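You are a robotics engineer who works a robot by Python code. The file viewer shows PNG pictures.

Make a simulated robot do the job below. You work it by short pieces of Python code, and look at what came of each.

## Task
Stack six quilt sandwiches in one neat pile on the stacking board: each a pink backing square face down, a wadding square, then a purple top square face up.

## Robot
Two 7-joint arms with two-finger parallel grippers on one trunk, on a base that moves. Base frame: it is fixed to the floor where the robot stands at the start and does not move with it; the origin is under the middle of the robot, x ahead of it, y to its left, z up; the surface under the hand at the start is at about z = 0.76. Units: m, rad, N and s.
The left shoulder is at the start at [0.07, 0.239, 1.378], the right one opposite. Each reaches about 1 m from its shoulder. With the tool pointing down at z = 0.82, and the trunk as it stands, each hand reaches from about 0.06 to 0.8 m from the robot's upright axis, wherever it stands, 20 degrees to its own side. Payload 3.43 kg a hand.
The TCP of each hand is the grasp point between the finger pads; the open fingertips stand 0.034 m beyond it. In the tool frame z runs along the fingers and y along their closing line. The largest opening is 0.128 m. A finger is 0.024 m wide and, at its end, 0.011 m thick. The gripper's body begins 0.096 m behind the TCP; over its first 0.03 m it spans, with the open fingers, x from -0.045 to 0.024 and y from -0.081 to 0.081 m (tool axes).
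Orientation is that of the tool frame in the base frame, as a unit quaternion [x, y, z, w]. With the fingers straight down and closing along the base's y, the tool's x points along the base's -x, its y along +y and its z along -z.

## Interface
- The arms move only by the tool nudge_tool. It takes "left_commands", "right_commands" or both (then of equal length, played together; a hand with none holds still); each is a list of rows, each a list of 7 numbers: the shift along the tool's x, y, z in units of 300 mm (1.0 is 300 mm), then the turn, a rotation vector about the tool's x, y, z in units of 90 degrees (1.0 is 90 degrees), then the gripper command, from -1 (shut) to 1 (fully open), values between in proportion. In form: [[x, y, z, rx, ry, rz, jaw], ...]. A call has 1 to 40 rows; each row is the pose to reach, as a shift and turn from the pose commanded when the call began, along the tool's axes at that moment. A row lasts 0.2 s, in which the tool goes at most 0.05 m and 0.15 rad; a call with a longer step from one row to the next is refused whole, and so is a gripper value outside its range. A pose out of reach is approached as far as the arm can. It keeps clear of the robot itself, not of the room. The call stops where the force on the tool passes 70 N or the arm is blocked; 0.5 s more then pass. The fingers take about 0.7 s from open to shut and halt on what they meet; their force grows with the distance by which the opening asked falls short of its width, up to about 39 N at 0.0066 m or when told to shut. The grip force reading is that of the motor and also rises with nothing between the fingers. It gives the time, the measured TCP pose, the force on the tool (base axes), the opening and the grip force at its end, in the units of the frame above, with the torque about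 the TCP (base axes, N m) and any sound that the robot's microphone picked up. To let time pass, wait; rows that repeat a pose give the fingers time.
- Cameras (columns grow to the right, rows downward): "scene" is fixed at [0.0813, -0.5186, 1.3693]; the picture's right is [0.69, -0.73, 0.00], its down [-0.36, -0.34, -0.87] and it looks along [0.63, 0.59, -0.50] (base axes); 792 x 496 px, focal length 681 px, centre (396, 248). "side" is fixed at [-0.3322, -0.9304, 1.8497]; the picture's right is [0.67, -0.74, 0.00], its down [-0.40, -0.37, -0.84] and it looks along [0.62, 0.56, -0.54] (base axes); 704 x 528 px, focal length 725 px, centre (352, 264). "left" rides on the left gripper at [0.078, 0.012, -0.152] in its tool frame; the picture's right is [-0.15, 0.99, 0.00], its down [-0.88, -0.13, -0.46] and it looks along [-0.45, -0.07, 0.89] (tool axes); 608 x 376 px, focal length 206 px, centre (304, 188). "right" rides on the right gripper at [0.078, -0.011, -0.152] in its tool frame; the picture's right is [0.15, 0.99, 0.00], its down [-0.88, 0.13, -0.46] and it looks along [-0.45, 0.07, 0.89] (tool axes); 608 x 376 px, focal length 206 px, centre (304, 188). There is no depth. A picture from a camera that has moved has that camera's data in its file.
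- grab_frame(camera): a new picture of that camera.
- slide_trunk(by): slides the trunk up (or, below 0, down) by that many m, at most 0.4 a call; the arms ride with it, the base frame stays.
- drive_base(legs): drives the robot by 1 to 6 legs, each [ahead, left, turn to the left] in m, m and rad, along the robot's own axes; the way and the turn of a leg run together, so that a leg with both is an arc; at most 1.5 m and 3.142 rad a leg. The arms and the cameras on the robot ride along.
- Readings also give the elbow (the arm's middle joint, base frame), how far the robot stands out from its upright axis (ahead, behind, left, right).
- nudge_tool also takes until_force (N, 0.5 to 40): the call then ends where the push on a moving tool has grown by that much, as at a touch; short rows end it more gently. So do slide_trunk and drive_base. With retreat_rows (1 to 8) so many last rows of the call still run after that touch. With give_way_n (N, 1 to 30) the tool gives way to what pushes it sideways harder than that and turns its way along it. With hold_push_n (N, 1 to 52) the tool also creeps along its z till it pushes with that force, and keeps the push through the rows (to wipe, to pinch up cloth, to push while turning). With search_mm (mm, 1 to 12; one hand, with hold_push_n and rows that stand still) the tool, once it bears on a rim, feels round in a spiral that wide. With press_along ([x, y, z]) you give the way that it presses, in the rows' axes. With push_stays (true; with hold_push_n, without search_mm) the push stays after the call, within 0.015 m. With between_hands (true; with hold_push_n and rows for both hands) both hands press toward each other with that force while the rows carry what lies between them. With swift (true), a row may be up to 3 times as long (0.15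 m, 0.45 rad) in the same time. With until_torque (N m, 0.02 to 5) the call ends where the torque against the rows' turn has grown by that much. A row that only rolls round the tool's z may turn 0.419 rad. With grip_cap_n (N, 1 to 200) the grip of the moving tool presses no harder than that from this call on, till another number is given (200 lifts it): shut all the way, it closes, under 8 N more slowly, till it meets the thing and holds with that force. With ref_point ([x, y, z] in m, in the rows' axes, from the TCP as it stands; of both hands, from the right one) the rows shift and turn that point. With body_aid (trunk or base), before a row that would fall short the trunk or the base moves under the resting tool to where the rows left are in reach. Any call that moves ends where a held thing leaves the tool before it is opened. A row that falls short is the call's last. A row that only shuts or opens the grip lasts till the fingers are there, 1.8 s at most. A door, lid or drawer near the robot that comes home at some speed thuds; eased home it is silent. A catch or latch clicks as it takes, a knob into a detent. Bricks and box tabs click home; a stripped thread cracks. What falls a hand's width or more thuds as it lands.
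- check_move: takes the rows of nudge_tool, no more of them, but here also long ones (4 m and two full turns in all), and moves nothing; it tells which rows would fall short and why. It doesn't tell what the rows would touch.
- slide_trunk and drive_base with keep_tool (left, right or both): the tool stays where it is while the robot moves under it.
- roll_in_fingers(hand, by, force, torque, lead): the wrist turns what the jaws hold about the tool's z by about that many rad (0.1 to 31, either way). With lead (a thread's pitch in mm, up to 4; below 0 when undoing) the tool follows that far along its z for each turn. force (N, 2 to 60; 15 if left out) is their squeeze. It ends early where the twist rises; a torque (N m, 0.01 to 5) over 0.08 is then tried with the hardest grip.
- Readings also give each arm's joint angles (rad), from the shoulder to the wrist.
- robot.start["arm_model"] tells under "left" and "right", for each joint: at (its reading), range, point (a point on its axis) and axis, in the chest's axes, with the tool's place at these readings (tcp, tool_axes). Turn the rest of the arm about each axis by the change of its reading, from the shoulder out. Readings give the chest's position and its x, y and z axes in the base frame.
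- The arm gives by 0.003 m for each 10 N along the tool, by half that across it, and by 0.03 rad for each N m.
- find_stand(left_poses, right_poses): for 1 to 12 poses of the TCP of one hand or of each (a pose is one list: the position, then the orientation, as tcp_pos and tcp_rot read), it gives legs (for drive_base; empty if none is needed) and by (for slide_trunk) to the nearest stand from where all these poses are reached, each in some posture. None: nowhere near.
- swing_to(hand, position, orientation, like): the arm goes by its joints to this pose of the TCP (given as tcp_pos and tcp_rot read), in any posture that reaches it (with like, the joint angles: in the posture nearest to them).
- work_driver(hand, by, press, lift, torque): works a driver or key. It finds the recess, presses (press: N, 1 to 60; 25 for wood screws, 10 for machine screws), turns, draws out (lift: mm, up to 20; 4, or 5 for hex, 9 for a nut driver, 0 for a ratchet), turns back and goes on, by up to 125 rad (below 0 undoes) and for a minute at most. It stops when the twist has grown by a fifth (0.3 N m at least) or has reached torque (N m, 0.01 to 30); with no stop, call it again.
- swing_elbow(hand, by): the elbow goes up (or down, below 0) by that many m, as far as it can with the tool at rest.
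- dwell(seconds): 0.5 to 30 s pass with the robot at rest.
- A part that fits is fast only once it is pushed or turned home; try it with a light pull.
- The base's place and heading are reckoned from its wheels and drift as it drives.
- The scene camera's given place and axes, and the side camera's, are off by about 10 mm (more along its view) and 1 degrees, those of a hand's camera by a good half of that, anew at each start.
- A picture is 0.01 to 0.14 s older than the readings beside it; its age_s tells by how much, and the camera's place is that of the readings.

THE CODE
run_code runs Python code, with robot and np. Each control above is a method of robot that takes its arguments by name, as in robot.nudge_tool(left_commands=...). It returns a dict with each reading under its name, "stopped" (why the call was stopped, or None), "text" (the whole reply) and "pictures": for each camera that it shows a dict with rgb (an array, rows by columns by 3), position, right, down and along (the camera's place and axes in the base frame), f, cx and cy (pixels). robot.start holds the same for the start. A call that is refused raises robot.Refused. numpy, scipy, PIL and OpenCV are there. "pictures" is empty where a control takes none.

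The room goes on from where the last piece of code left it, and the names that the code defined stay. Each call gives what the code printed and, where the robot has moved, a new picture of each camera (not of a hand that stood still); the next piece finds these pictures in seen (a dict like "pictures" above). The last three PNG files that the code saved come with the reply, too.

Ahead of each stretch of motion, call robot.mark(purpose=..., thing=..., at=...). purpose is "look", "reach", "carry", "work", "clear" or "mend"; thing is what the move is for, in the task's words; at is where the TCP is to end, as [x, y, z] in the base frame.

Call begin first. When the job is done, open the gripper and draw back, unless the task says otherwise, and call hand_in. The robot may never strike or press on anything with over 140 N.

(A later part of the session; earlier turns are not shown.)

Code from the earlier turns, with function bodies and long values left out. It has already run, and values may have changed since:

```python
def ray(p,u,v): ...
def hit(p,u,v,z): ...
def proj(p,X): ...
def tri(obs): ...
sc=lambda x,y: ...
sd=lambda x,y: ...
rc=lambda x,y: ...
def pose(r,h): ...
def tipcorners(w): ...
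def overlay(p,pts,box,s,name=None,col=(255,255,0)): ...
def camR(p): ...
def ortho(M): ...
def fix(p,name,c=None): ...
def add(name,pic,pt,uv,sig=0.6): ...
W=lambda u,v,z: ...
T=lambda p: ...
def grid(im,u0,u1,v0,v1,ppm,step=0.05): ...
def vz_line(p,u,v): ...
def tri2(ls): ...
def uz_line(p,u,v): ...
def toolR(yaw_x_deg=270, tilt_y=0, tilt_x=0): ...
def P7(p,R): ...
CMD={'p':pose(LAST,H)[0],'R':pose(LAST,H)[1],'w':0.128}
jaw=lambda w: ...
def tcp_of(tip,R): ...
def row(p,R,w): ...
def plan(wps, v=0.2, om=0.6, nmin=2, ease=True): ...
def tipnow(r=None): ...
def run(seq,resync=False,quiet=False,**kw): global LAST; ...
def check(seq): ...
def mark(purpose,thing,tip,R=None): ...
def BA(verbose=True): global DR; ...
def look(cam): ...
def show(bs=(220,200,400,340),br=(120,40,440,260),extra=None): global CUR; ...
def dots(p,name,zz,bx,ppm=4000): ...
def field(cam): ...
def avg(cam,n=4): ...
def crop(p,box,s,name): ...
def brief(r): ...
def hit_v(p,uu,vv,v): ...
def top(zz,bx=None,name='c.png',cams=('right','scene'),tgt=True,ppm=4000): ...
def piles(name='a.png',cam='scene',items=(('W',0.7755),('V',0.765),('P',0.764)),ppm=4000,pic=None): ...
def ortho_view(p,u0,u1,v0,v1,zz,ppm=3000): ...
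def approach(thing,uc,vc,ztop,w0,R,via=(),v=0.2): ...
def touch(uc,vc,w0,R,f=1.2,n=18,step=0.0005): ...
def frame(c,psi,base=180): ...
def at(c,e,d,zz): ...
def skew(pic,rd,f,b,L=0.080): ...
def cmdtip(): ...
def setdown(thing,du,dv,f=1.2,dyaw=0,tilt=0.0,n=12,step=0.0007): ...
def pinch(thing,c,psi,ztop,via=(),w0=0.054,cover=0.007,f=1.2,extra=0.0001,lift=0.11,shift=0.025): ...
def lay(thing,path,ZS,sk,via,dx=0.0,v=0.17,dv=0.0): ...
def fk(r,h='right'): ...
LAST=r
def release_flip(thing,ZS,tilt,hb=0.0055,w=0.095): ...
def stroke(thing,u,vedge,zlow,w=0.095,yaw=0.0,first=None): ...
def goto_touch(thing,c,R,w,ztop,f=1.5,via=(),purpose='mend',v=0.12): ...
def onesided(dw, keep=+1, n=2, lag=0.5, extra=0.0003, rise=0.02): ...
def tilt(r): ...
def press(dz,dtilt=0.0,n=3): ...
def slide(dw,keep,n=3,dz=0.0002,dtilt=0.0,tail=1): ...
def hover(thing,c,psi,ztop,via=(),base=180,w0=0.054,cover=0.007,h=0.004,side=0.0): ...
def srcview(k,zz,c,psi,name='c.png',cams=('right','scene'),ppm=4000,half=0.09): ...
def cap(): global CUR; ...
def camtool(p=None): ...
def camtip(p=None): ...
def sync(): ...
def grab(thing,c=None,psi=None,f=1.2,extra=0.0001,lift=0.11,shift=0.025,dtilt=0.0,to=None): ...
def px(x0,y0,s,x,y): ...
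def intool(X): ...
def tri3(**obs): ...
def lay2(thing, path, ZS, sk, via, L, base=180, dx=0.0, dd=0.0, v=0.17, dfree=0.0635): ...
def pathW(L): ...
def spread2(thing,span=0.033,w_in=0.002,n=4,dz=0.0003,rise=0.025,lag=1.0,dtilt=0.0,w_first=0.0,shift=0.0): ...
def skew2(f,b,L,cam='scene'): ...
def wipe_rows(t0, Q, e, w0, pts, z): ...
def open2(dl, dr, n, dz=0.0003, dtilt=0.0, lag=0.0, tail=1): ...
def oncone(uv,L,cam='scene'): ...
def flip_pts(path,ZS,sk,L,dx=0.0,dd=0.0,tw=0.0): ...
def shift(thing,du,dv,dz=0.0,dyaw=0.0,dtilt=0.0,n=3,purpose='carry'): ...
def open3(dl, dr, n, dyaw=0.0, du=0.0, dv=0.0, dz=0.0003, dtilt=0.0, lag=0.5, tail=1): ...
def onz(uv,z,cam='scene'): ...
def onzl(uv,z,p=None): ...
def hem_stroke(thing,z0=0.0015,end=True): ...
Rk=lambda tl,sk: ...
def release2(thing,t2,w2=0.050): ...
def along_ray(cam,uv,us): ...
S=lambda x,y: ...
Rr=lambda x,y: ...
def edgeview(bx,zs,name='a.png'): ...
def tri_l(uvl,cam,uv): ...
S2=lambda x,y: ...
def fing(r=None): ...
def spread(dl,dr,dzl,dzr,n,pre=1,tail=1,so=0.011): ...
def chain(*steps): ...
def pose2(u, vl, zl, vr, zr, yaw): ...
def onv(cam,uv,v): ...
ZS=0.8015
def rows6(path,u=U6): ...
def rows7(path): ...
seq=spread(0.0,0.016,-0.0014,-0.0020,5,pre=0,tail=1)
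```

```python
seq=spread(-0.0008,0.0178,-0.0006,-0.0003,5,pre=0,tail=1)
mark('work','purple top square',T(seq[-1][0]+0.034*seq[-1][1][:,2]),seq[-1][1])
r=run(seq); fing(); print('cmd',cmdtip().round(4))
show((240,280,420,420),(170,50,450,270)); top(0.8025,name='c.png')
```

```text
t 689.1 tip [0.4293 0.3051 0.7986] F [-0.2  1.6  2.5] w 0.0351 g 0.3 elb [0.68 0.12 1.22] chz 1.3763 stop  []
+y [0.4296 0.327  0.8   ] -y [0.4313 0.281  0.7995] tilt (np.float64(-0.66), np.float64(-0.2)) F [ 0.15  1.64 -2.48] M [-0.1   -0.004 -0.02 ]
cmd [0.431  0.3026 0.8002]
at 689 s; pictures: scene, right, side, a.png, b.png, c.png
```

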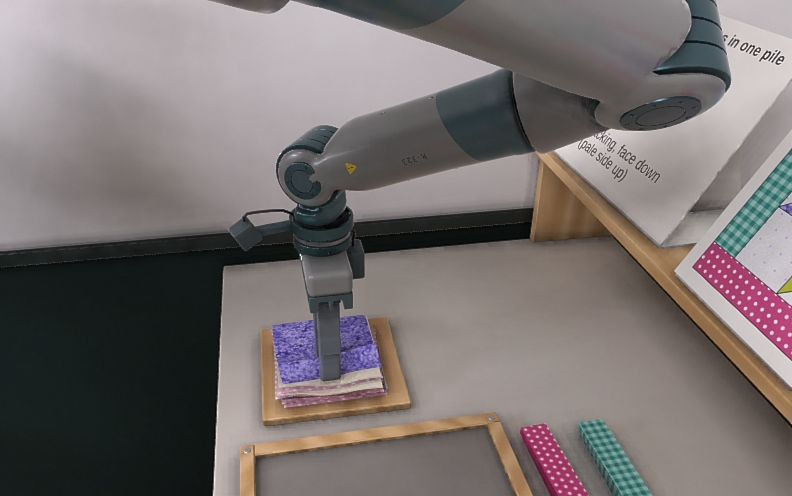

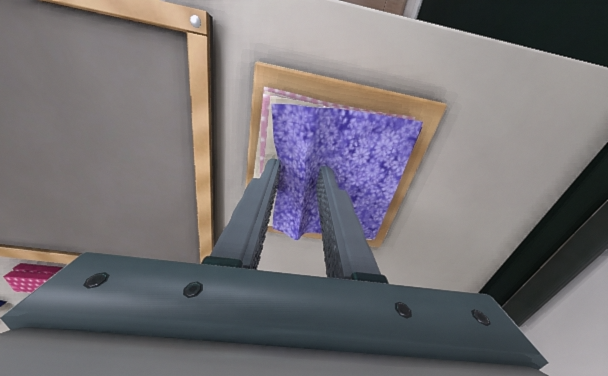

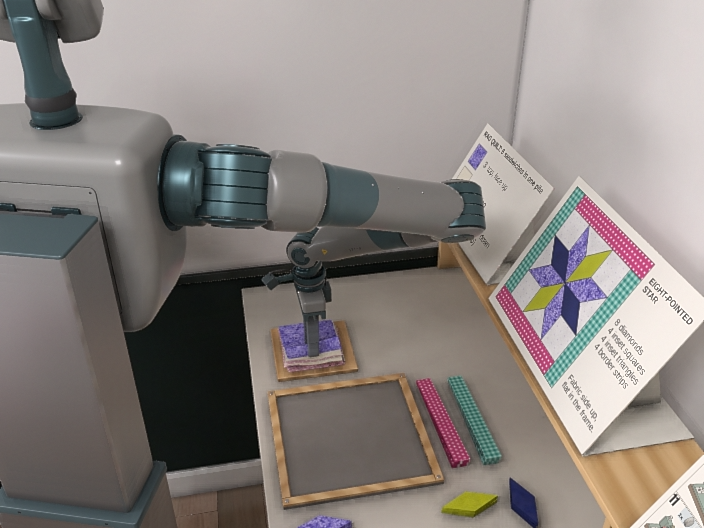

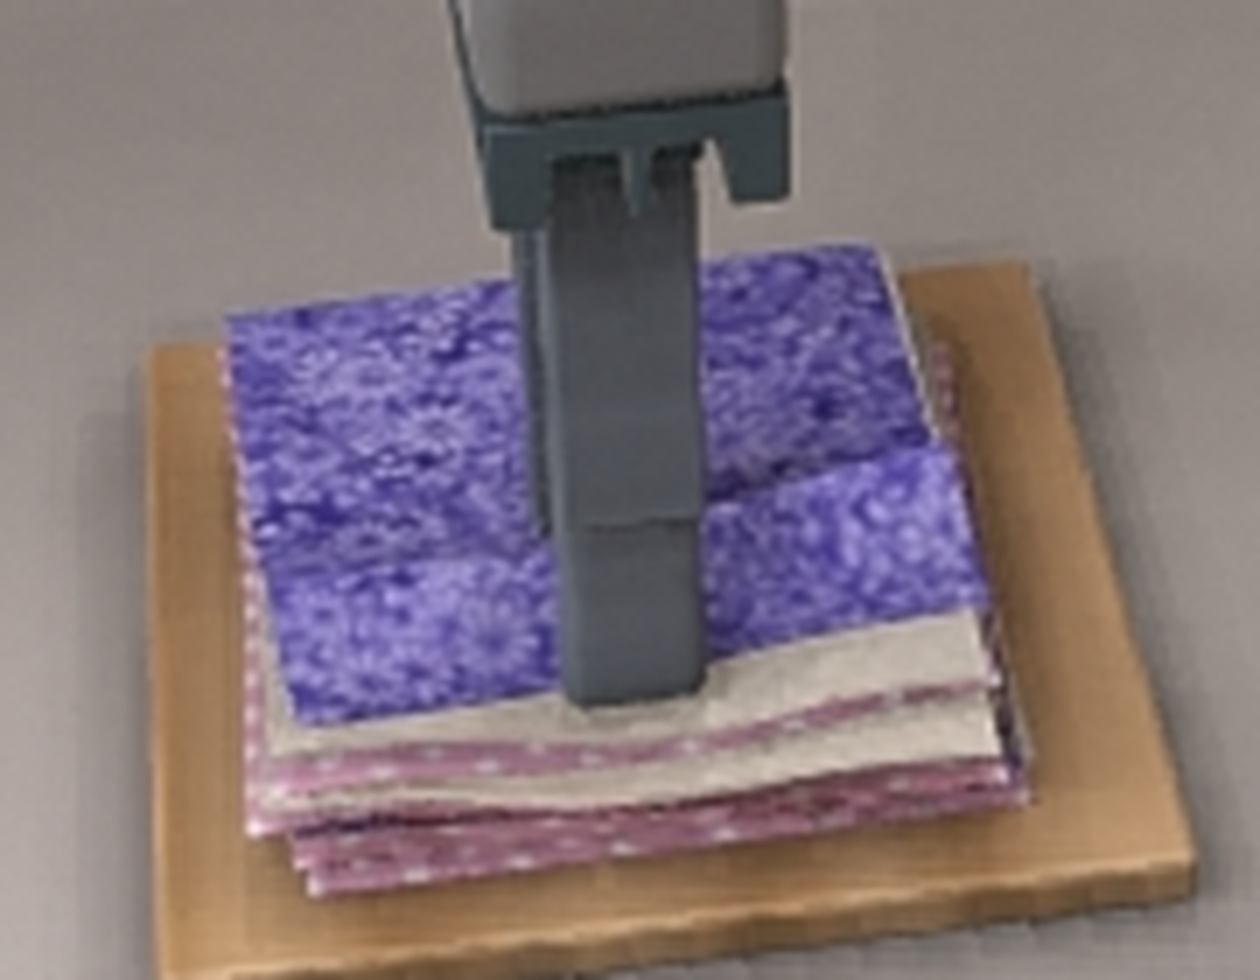

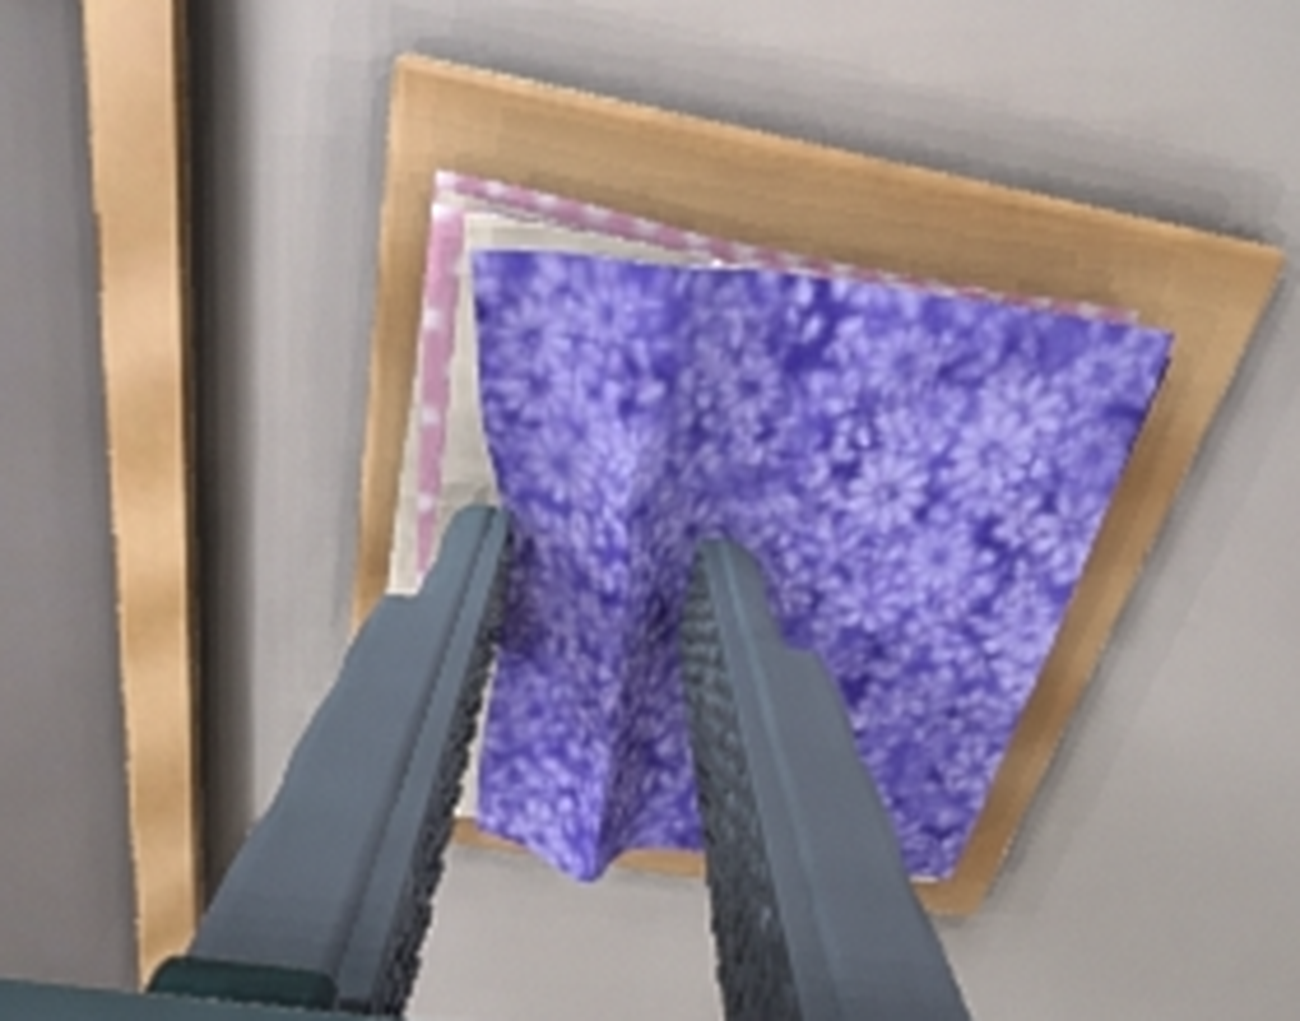

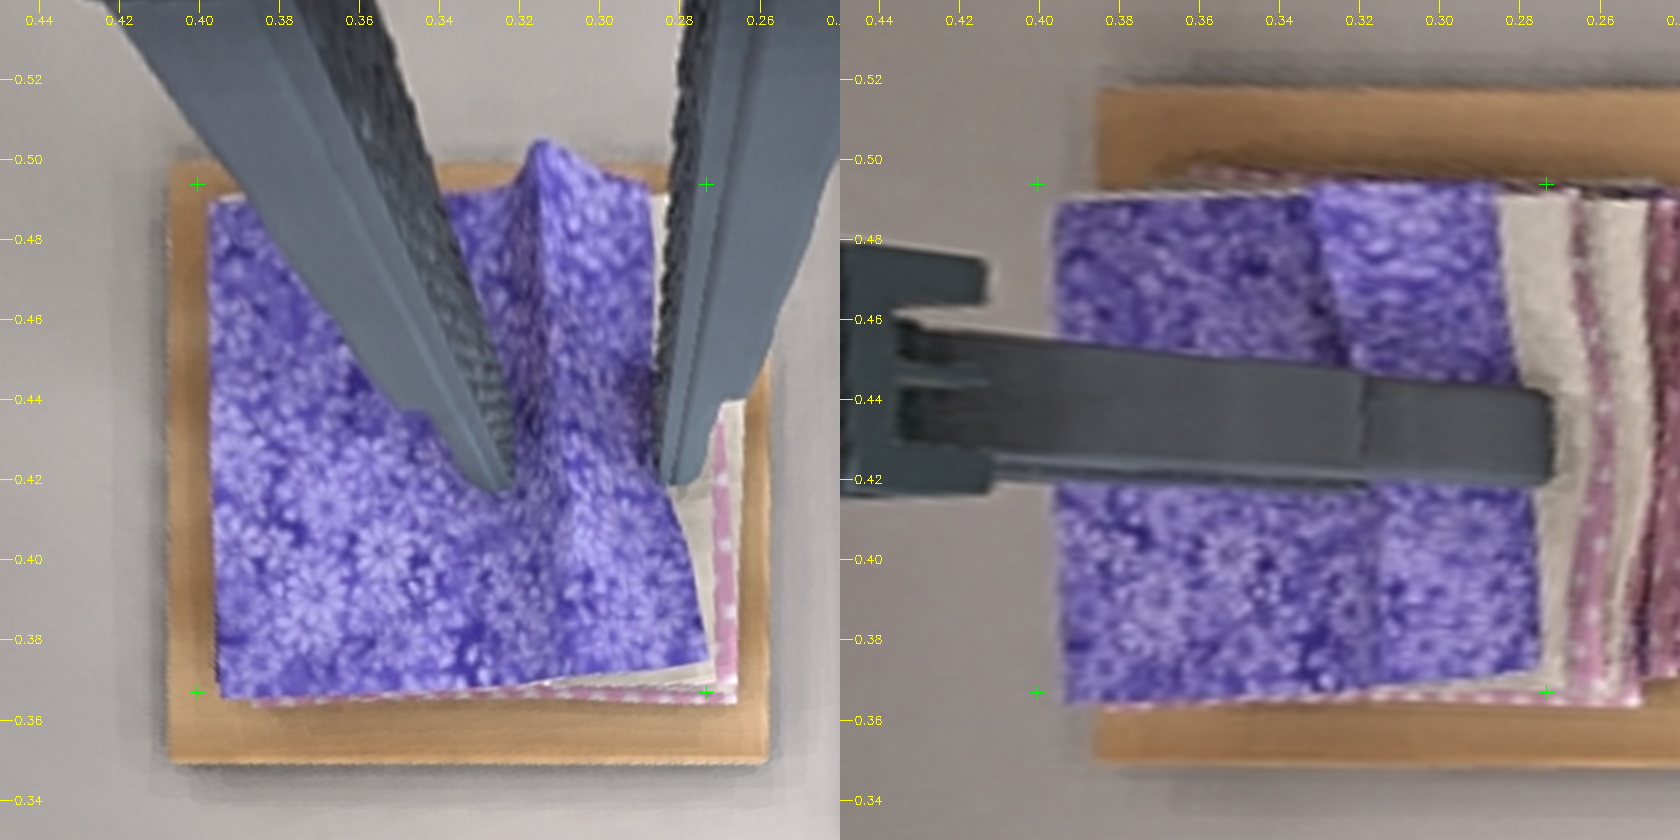

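```python
sync(); CMD['w']=LAST['right_width']
t0=cmdtip(); Q0=CMD['R']; wn=CMD['w']
seq=[(tcp_of(t0+[0,0,0.005],Q0),Q0,wn),(tcp_of(t0+[0.004,0.001,0.014],Q0),Q0,wn)]
UR=0.466
seq+=[pose2(0.452,0.338,0.8165,0.297,0.8175,181),pose2(UR,0.346,0.8125,0.3012,0.8145,180.5),pose2(UR,0.346,0.8062,0.3012,0.8082,180.5)]
print(check(seq))
mark('mend','purple top square',(UR,0.3236,0.8072),seq[-1][1])
r=run(seq); fing(); print('cmd',cmdtip().round(4))
show((240,280,420,420),(170,50,450,270)); top(0.8025,name='c.png')
```

```text
every row is in reach
t 690.6 tip [0.4665 0.324  0.8046] F [ 0.04 -0.22 -0.5 ] w 0.0452 g 0.1 elb [0.68 0.13 1.24] chz 1.3763 stop  []
+y [0.4678 0.3512 0.8048] -y [0.4685 0.2951 0.8073] tilt (np.float64(2.5), np.float64(0.09)) F [-0.04 -0.2   0.51] M [-0.01   0.019 -0.031]
cmd [0.466  0.3236 0.8072]
at 691 s; pictures: scene, right, side, a.png, b.png, c.png
```

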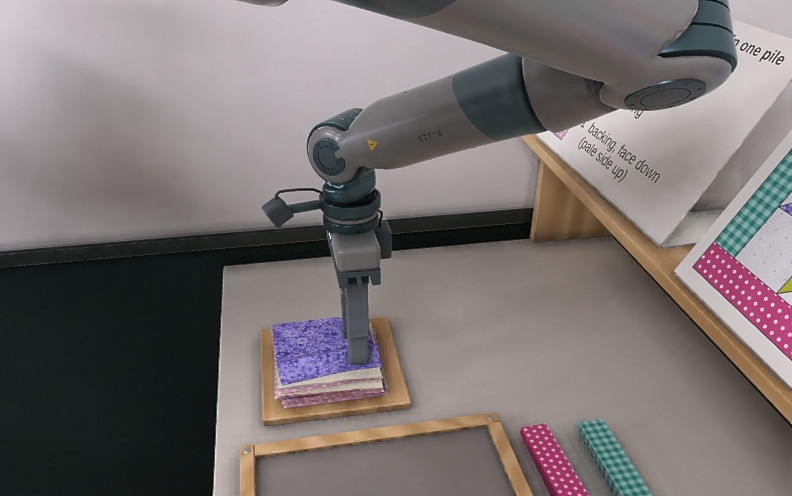

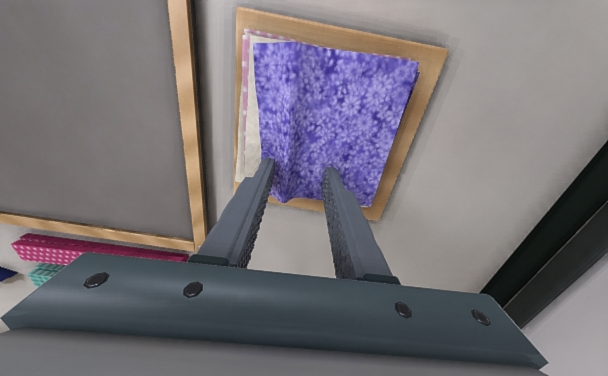

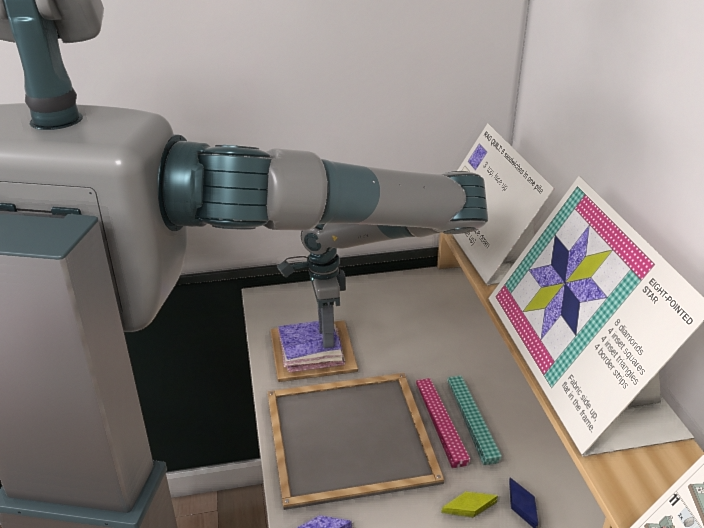

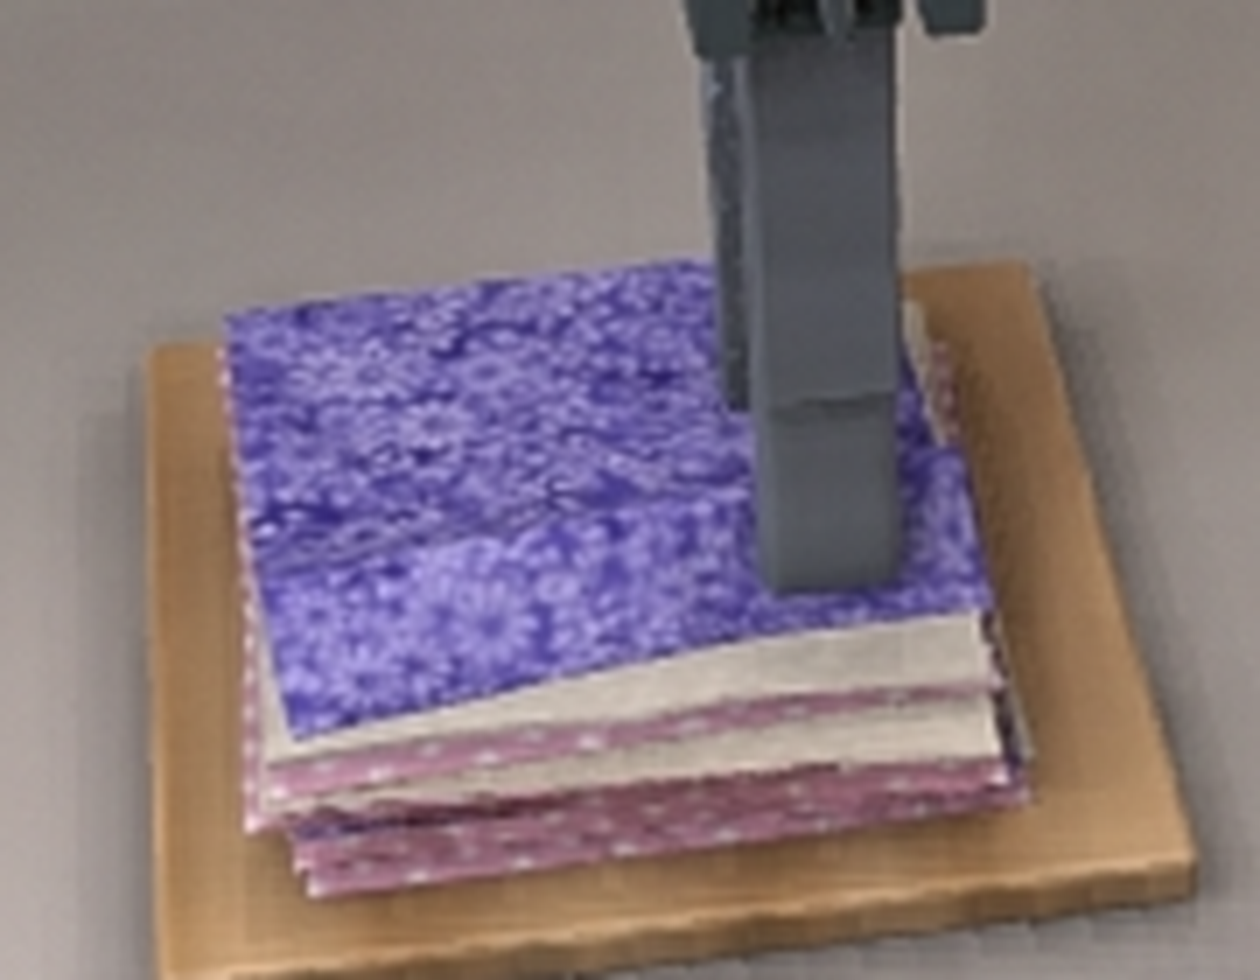

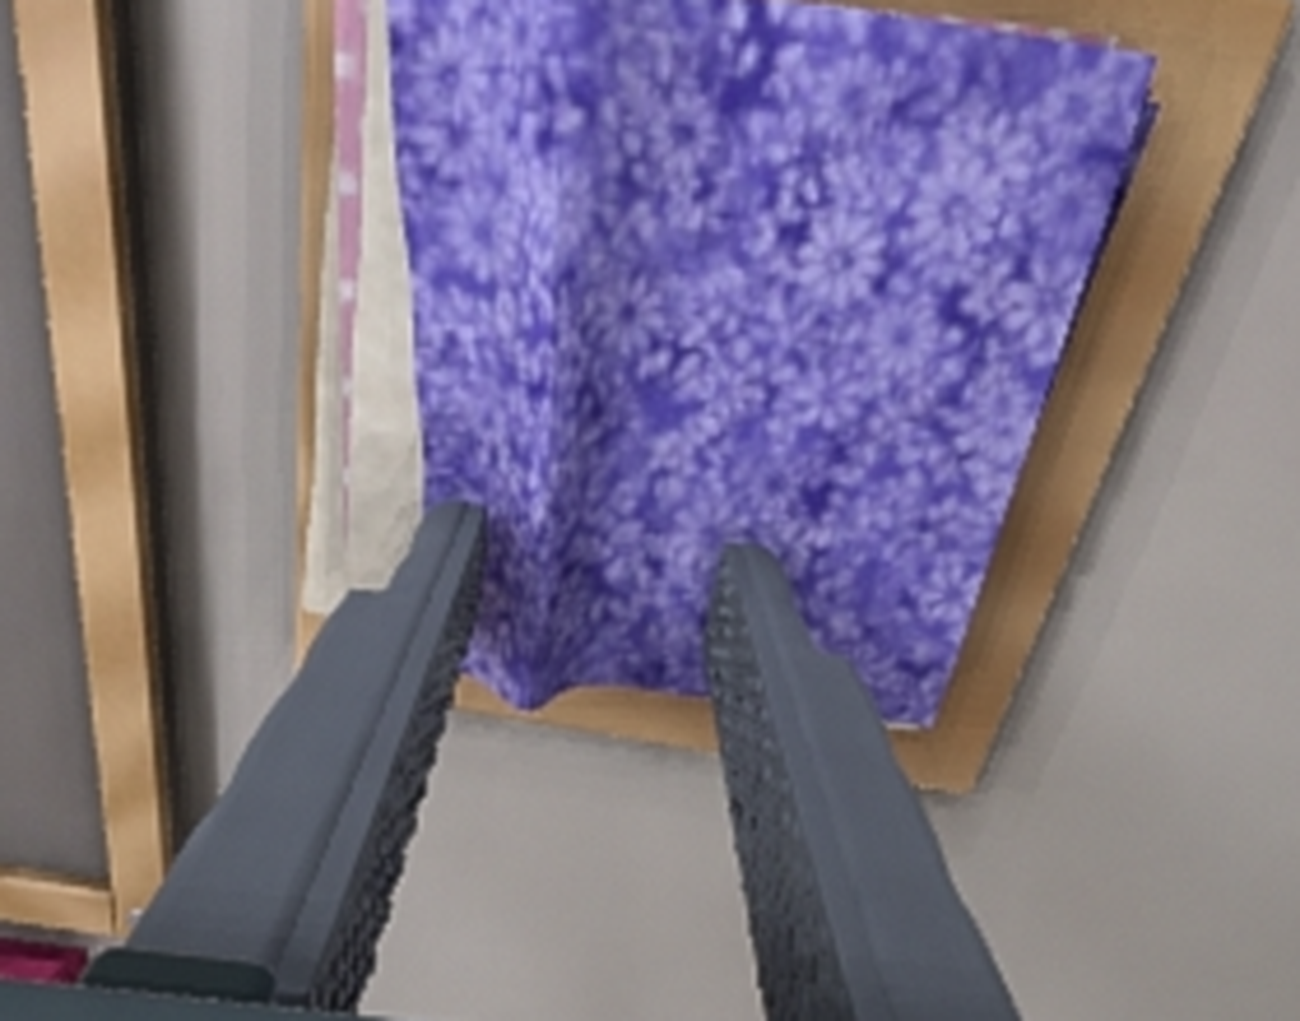

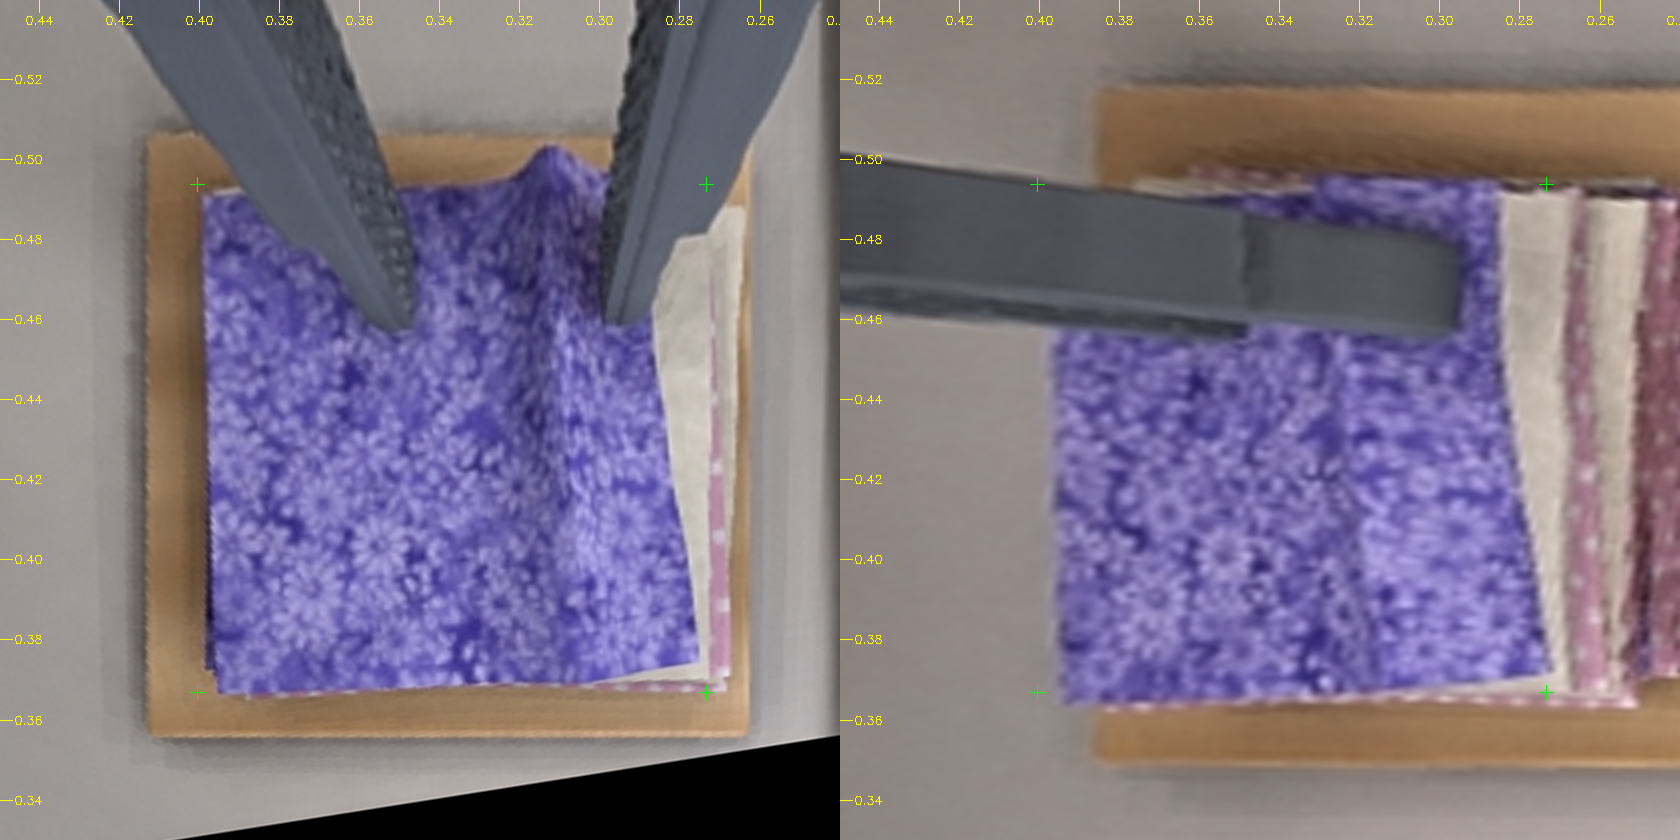

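```python
sync(); CMD['w']=0.045
t0=cmdtip(); Q0=CMD['R']
seq=[(tcp_of(t0+[0,0.0012,dz],Q0),Q0,0.045) for dz in (-0.003,-0.0054)]
sv=dict(CMD); CMD['p'],CMD['R'],CMD['w']=seq[-1]
seq+=spread(0.0,0.013,-0.0002,-0.0007,4,pre=1,tail=1); CMD.update(sv)
mark('mend','purple top square',T(seq[-1][0]+0.034*seq[-1][1][:,2]),seq[-1][1])
r=run(seq); fing(); print('cmd',cmdtip().round(4))
show((240,280,420,420),(170,20,450,240)); top(0.8025,name='c.png')
```

```text
t 692.4 tip [0.4681 0.3204 0.8014] F [0.7 0.9 1.8] w 0.0575 g 0.1 elb [0.68 0.12 1.24] chz 1.3763 stop  []
+y [0.4666 0.3534 0.8   ] -y [0.4674 0.2849 0.8017] tilt (np.float64(1.45), np.float64(0.35)) F [-0.72  0.84 -1.82] M [-0.09  -0.021  0.001]
cmd [0.4682 0.3178 0.8002]
at 692 s; pictures: scene, right, side, a.png, b.png, c.png
```

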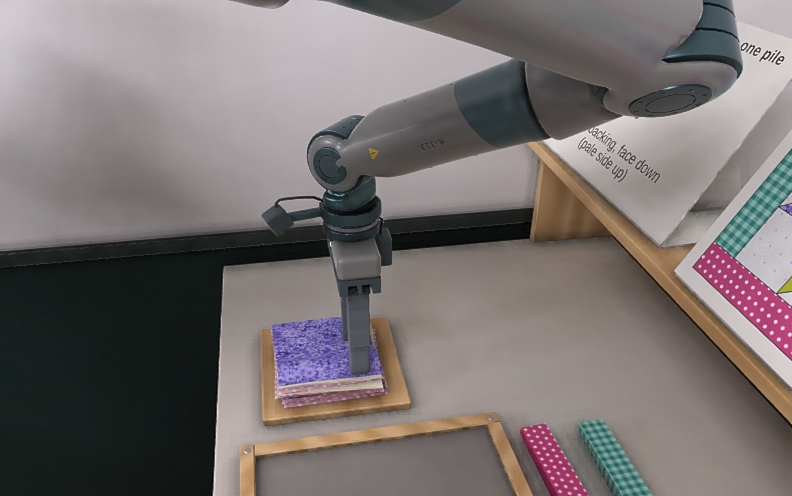

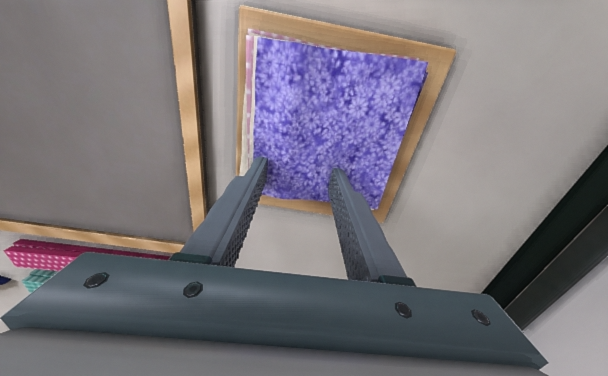

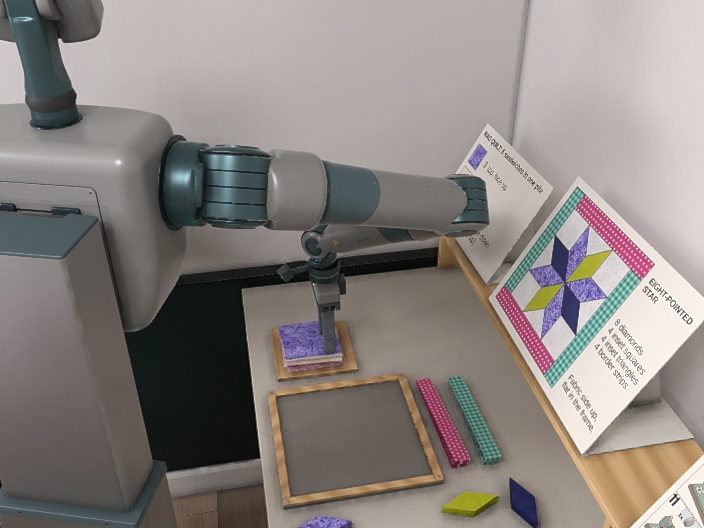

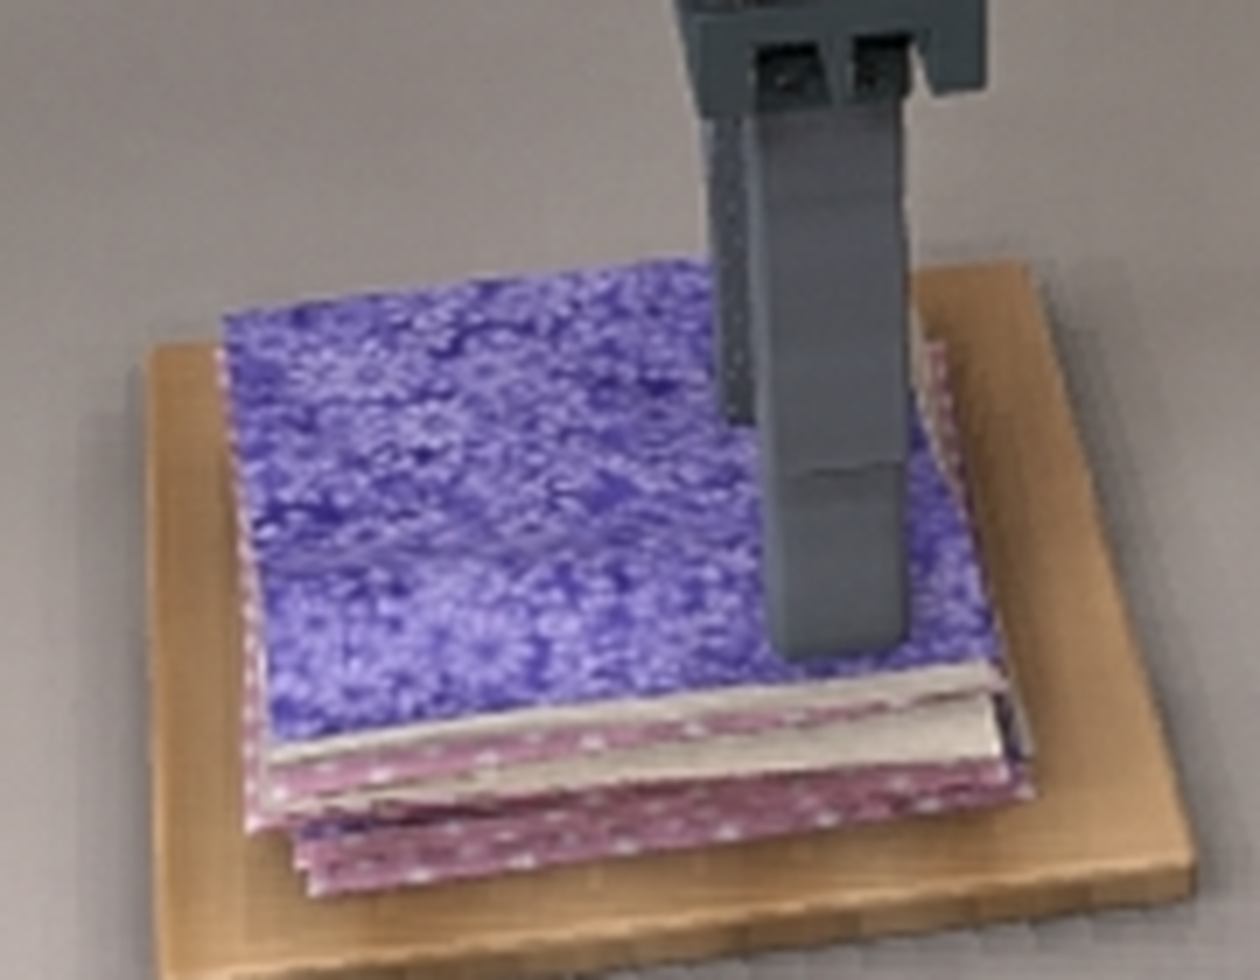

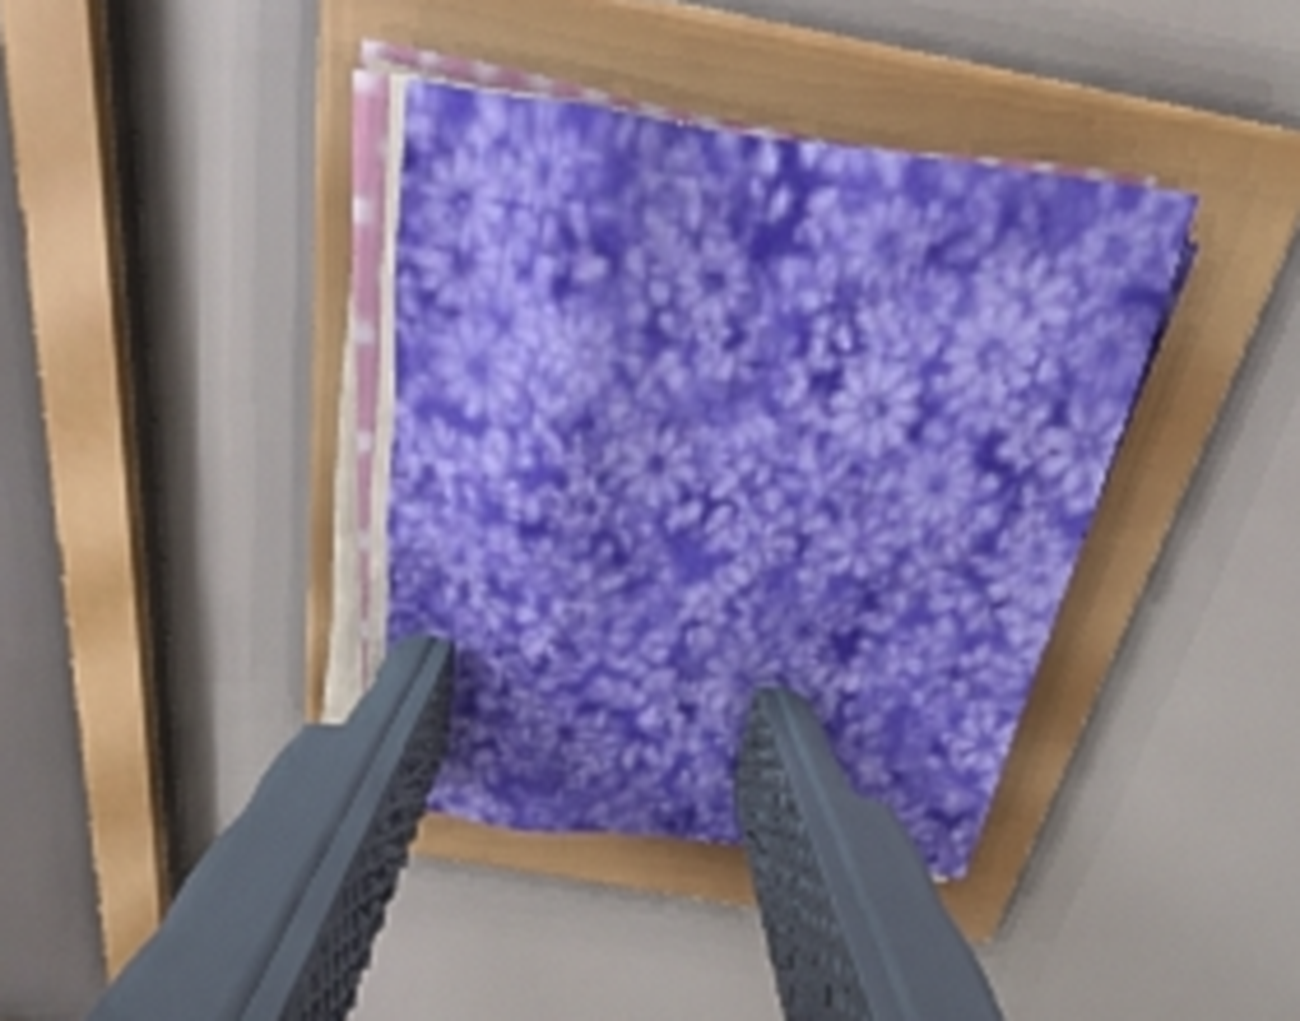

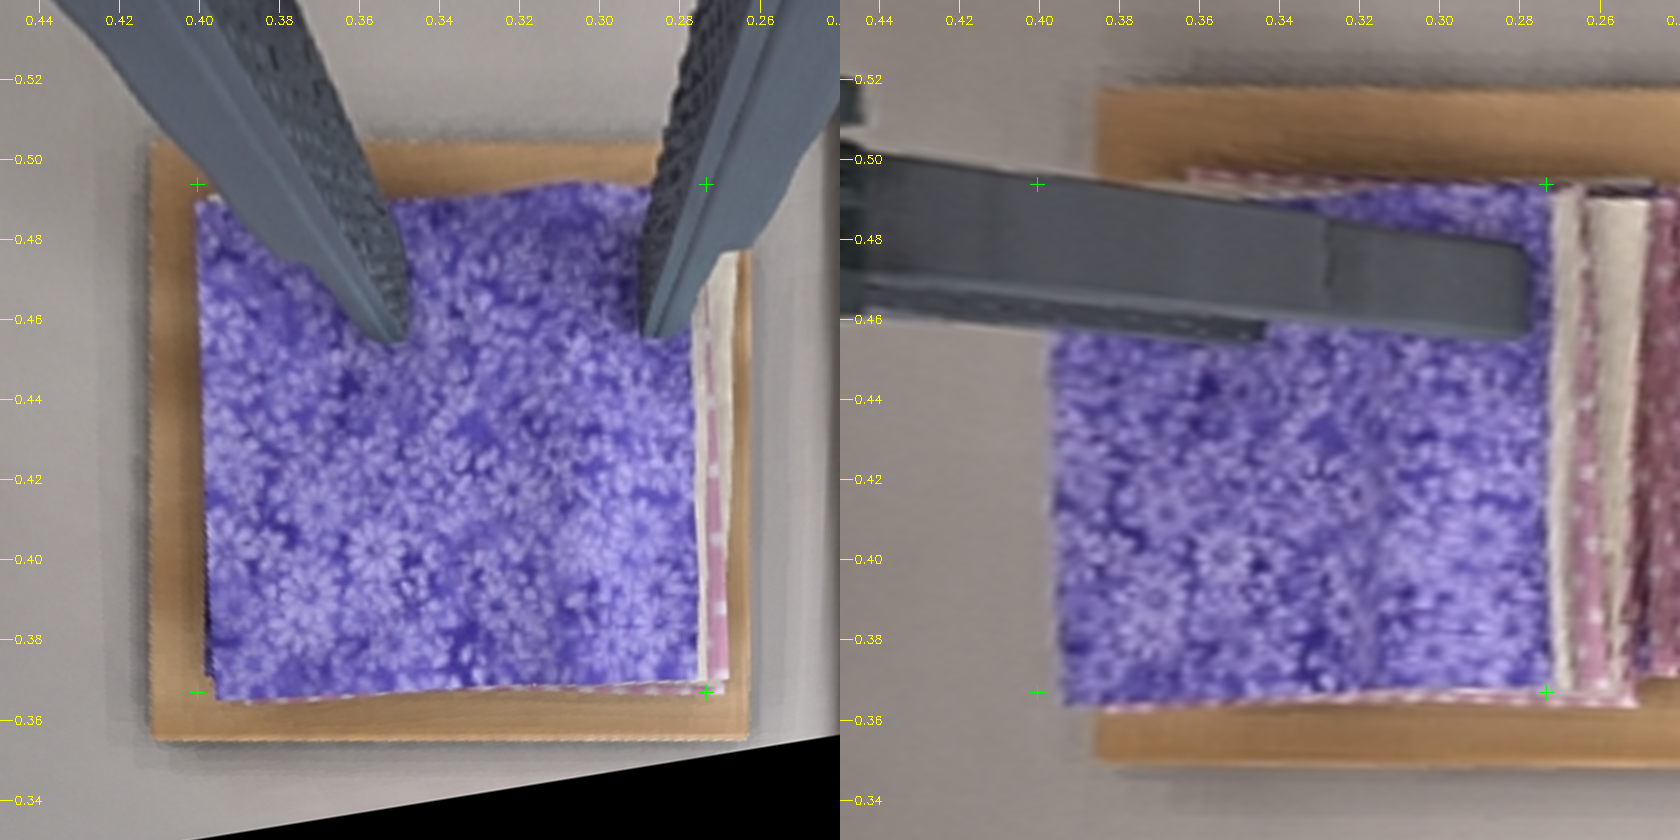

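```python
CUR['left']=avg('left',6); crop(CUR['left'],(0,110,90,240),9,'c.png')
CUR['scene']=avg('scene',6); crop(CUR['scene'],(255,305,415,425),9,'a.png')
CUR['side']=avg('side',6); crop(CUR['side'],(265,310,365,385),13,'b.png')
```

```text
at 692 s; pictures: c.png, a.png, b.png
```

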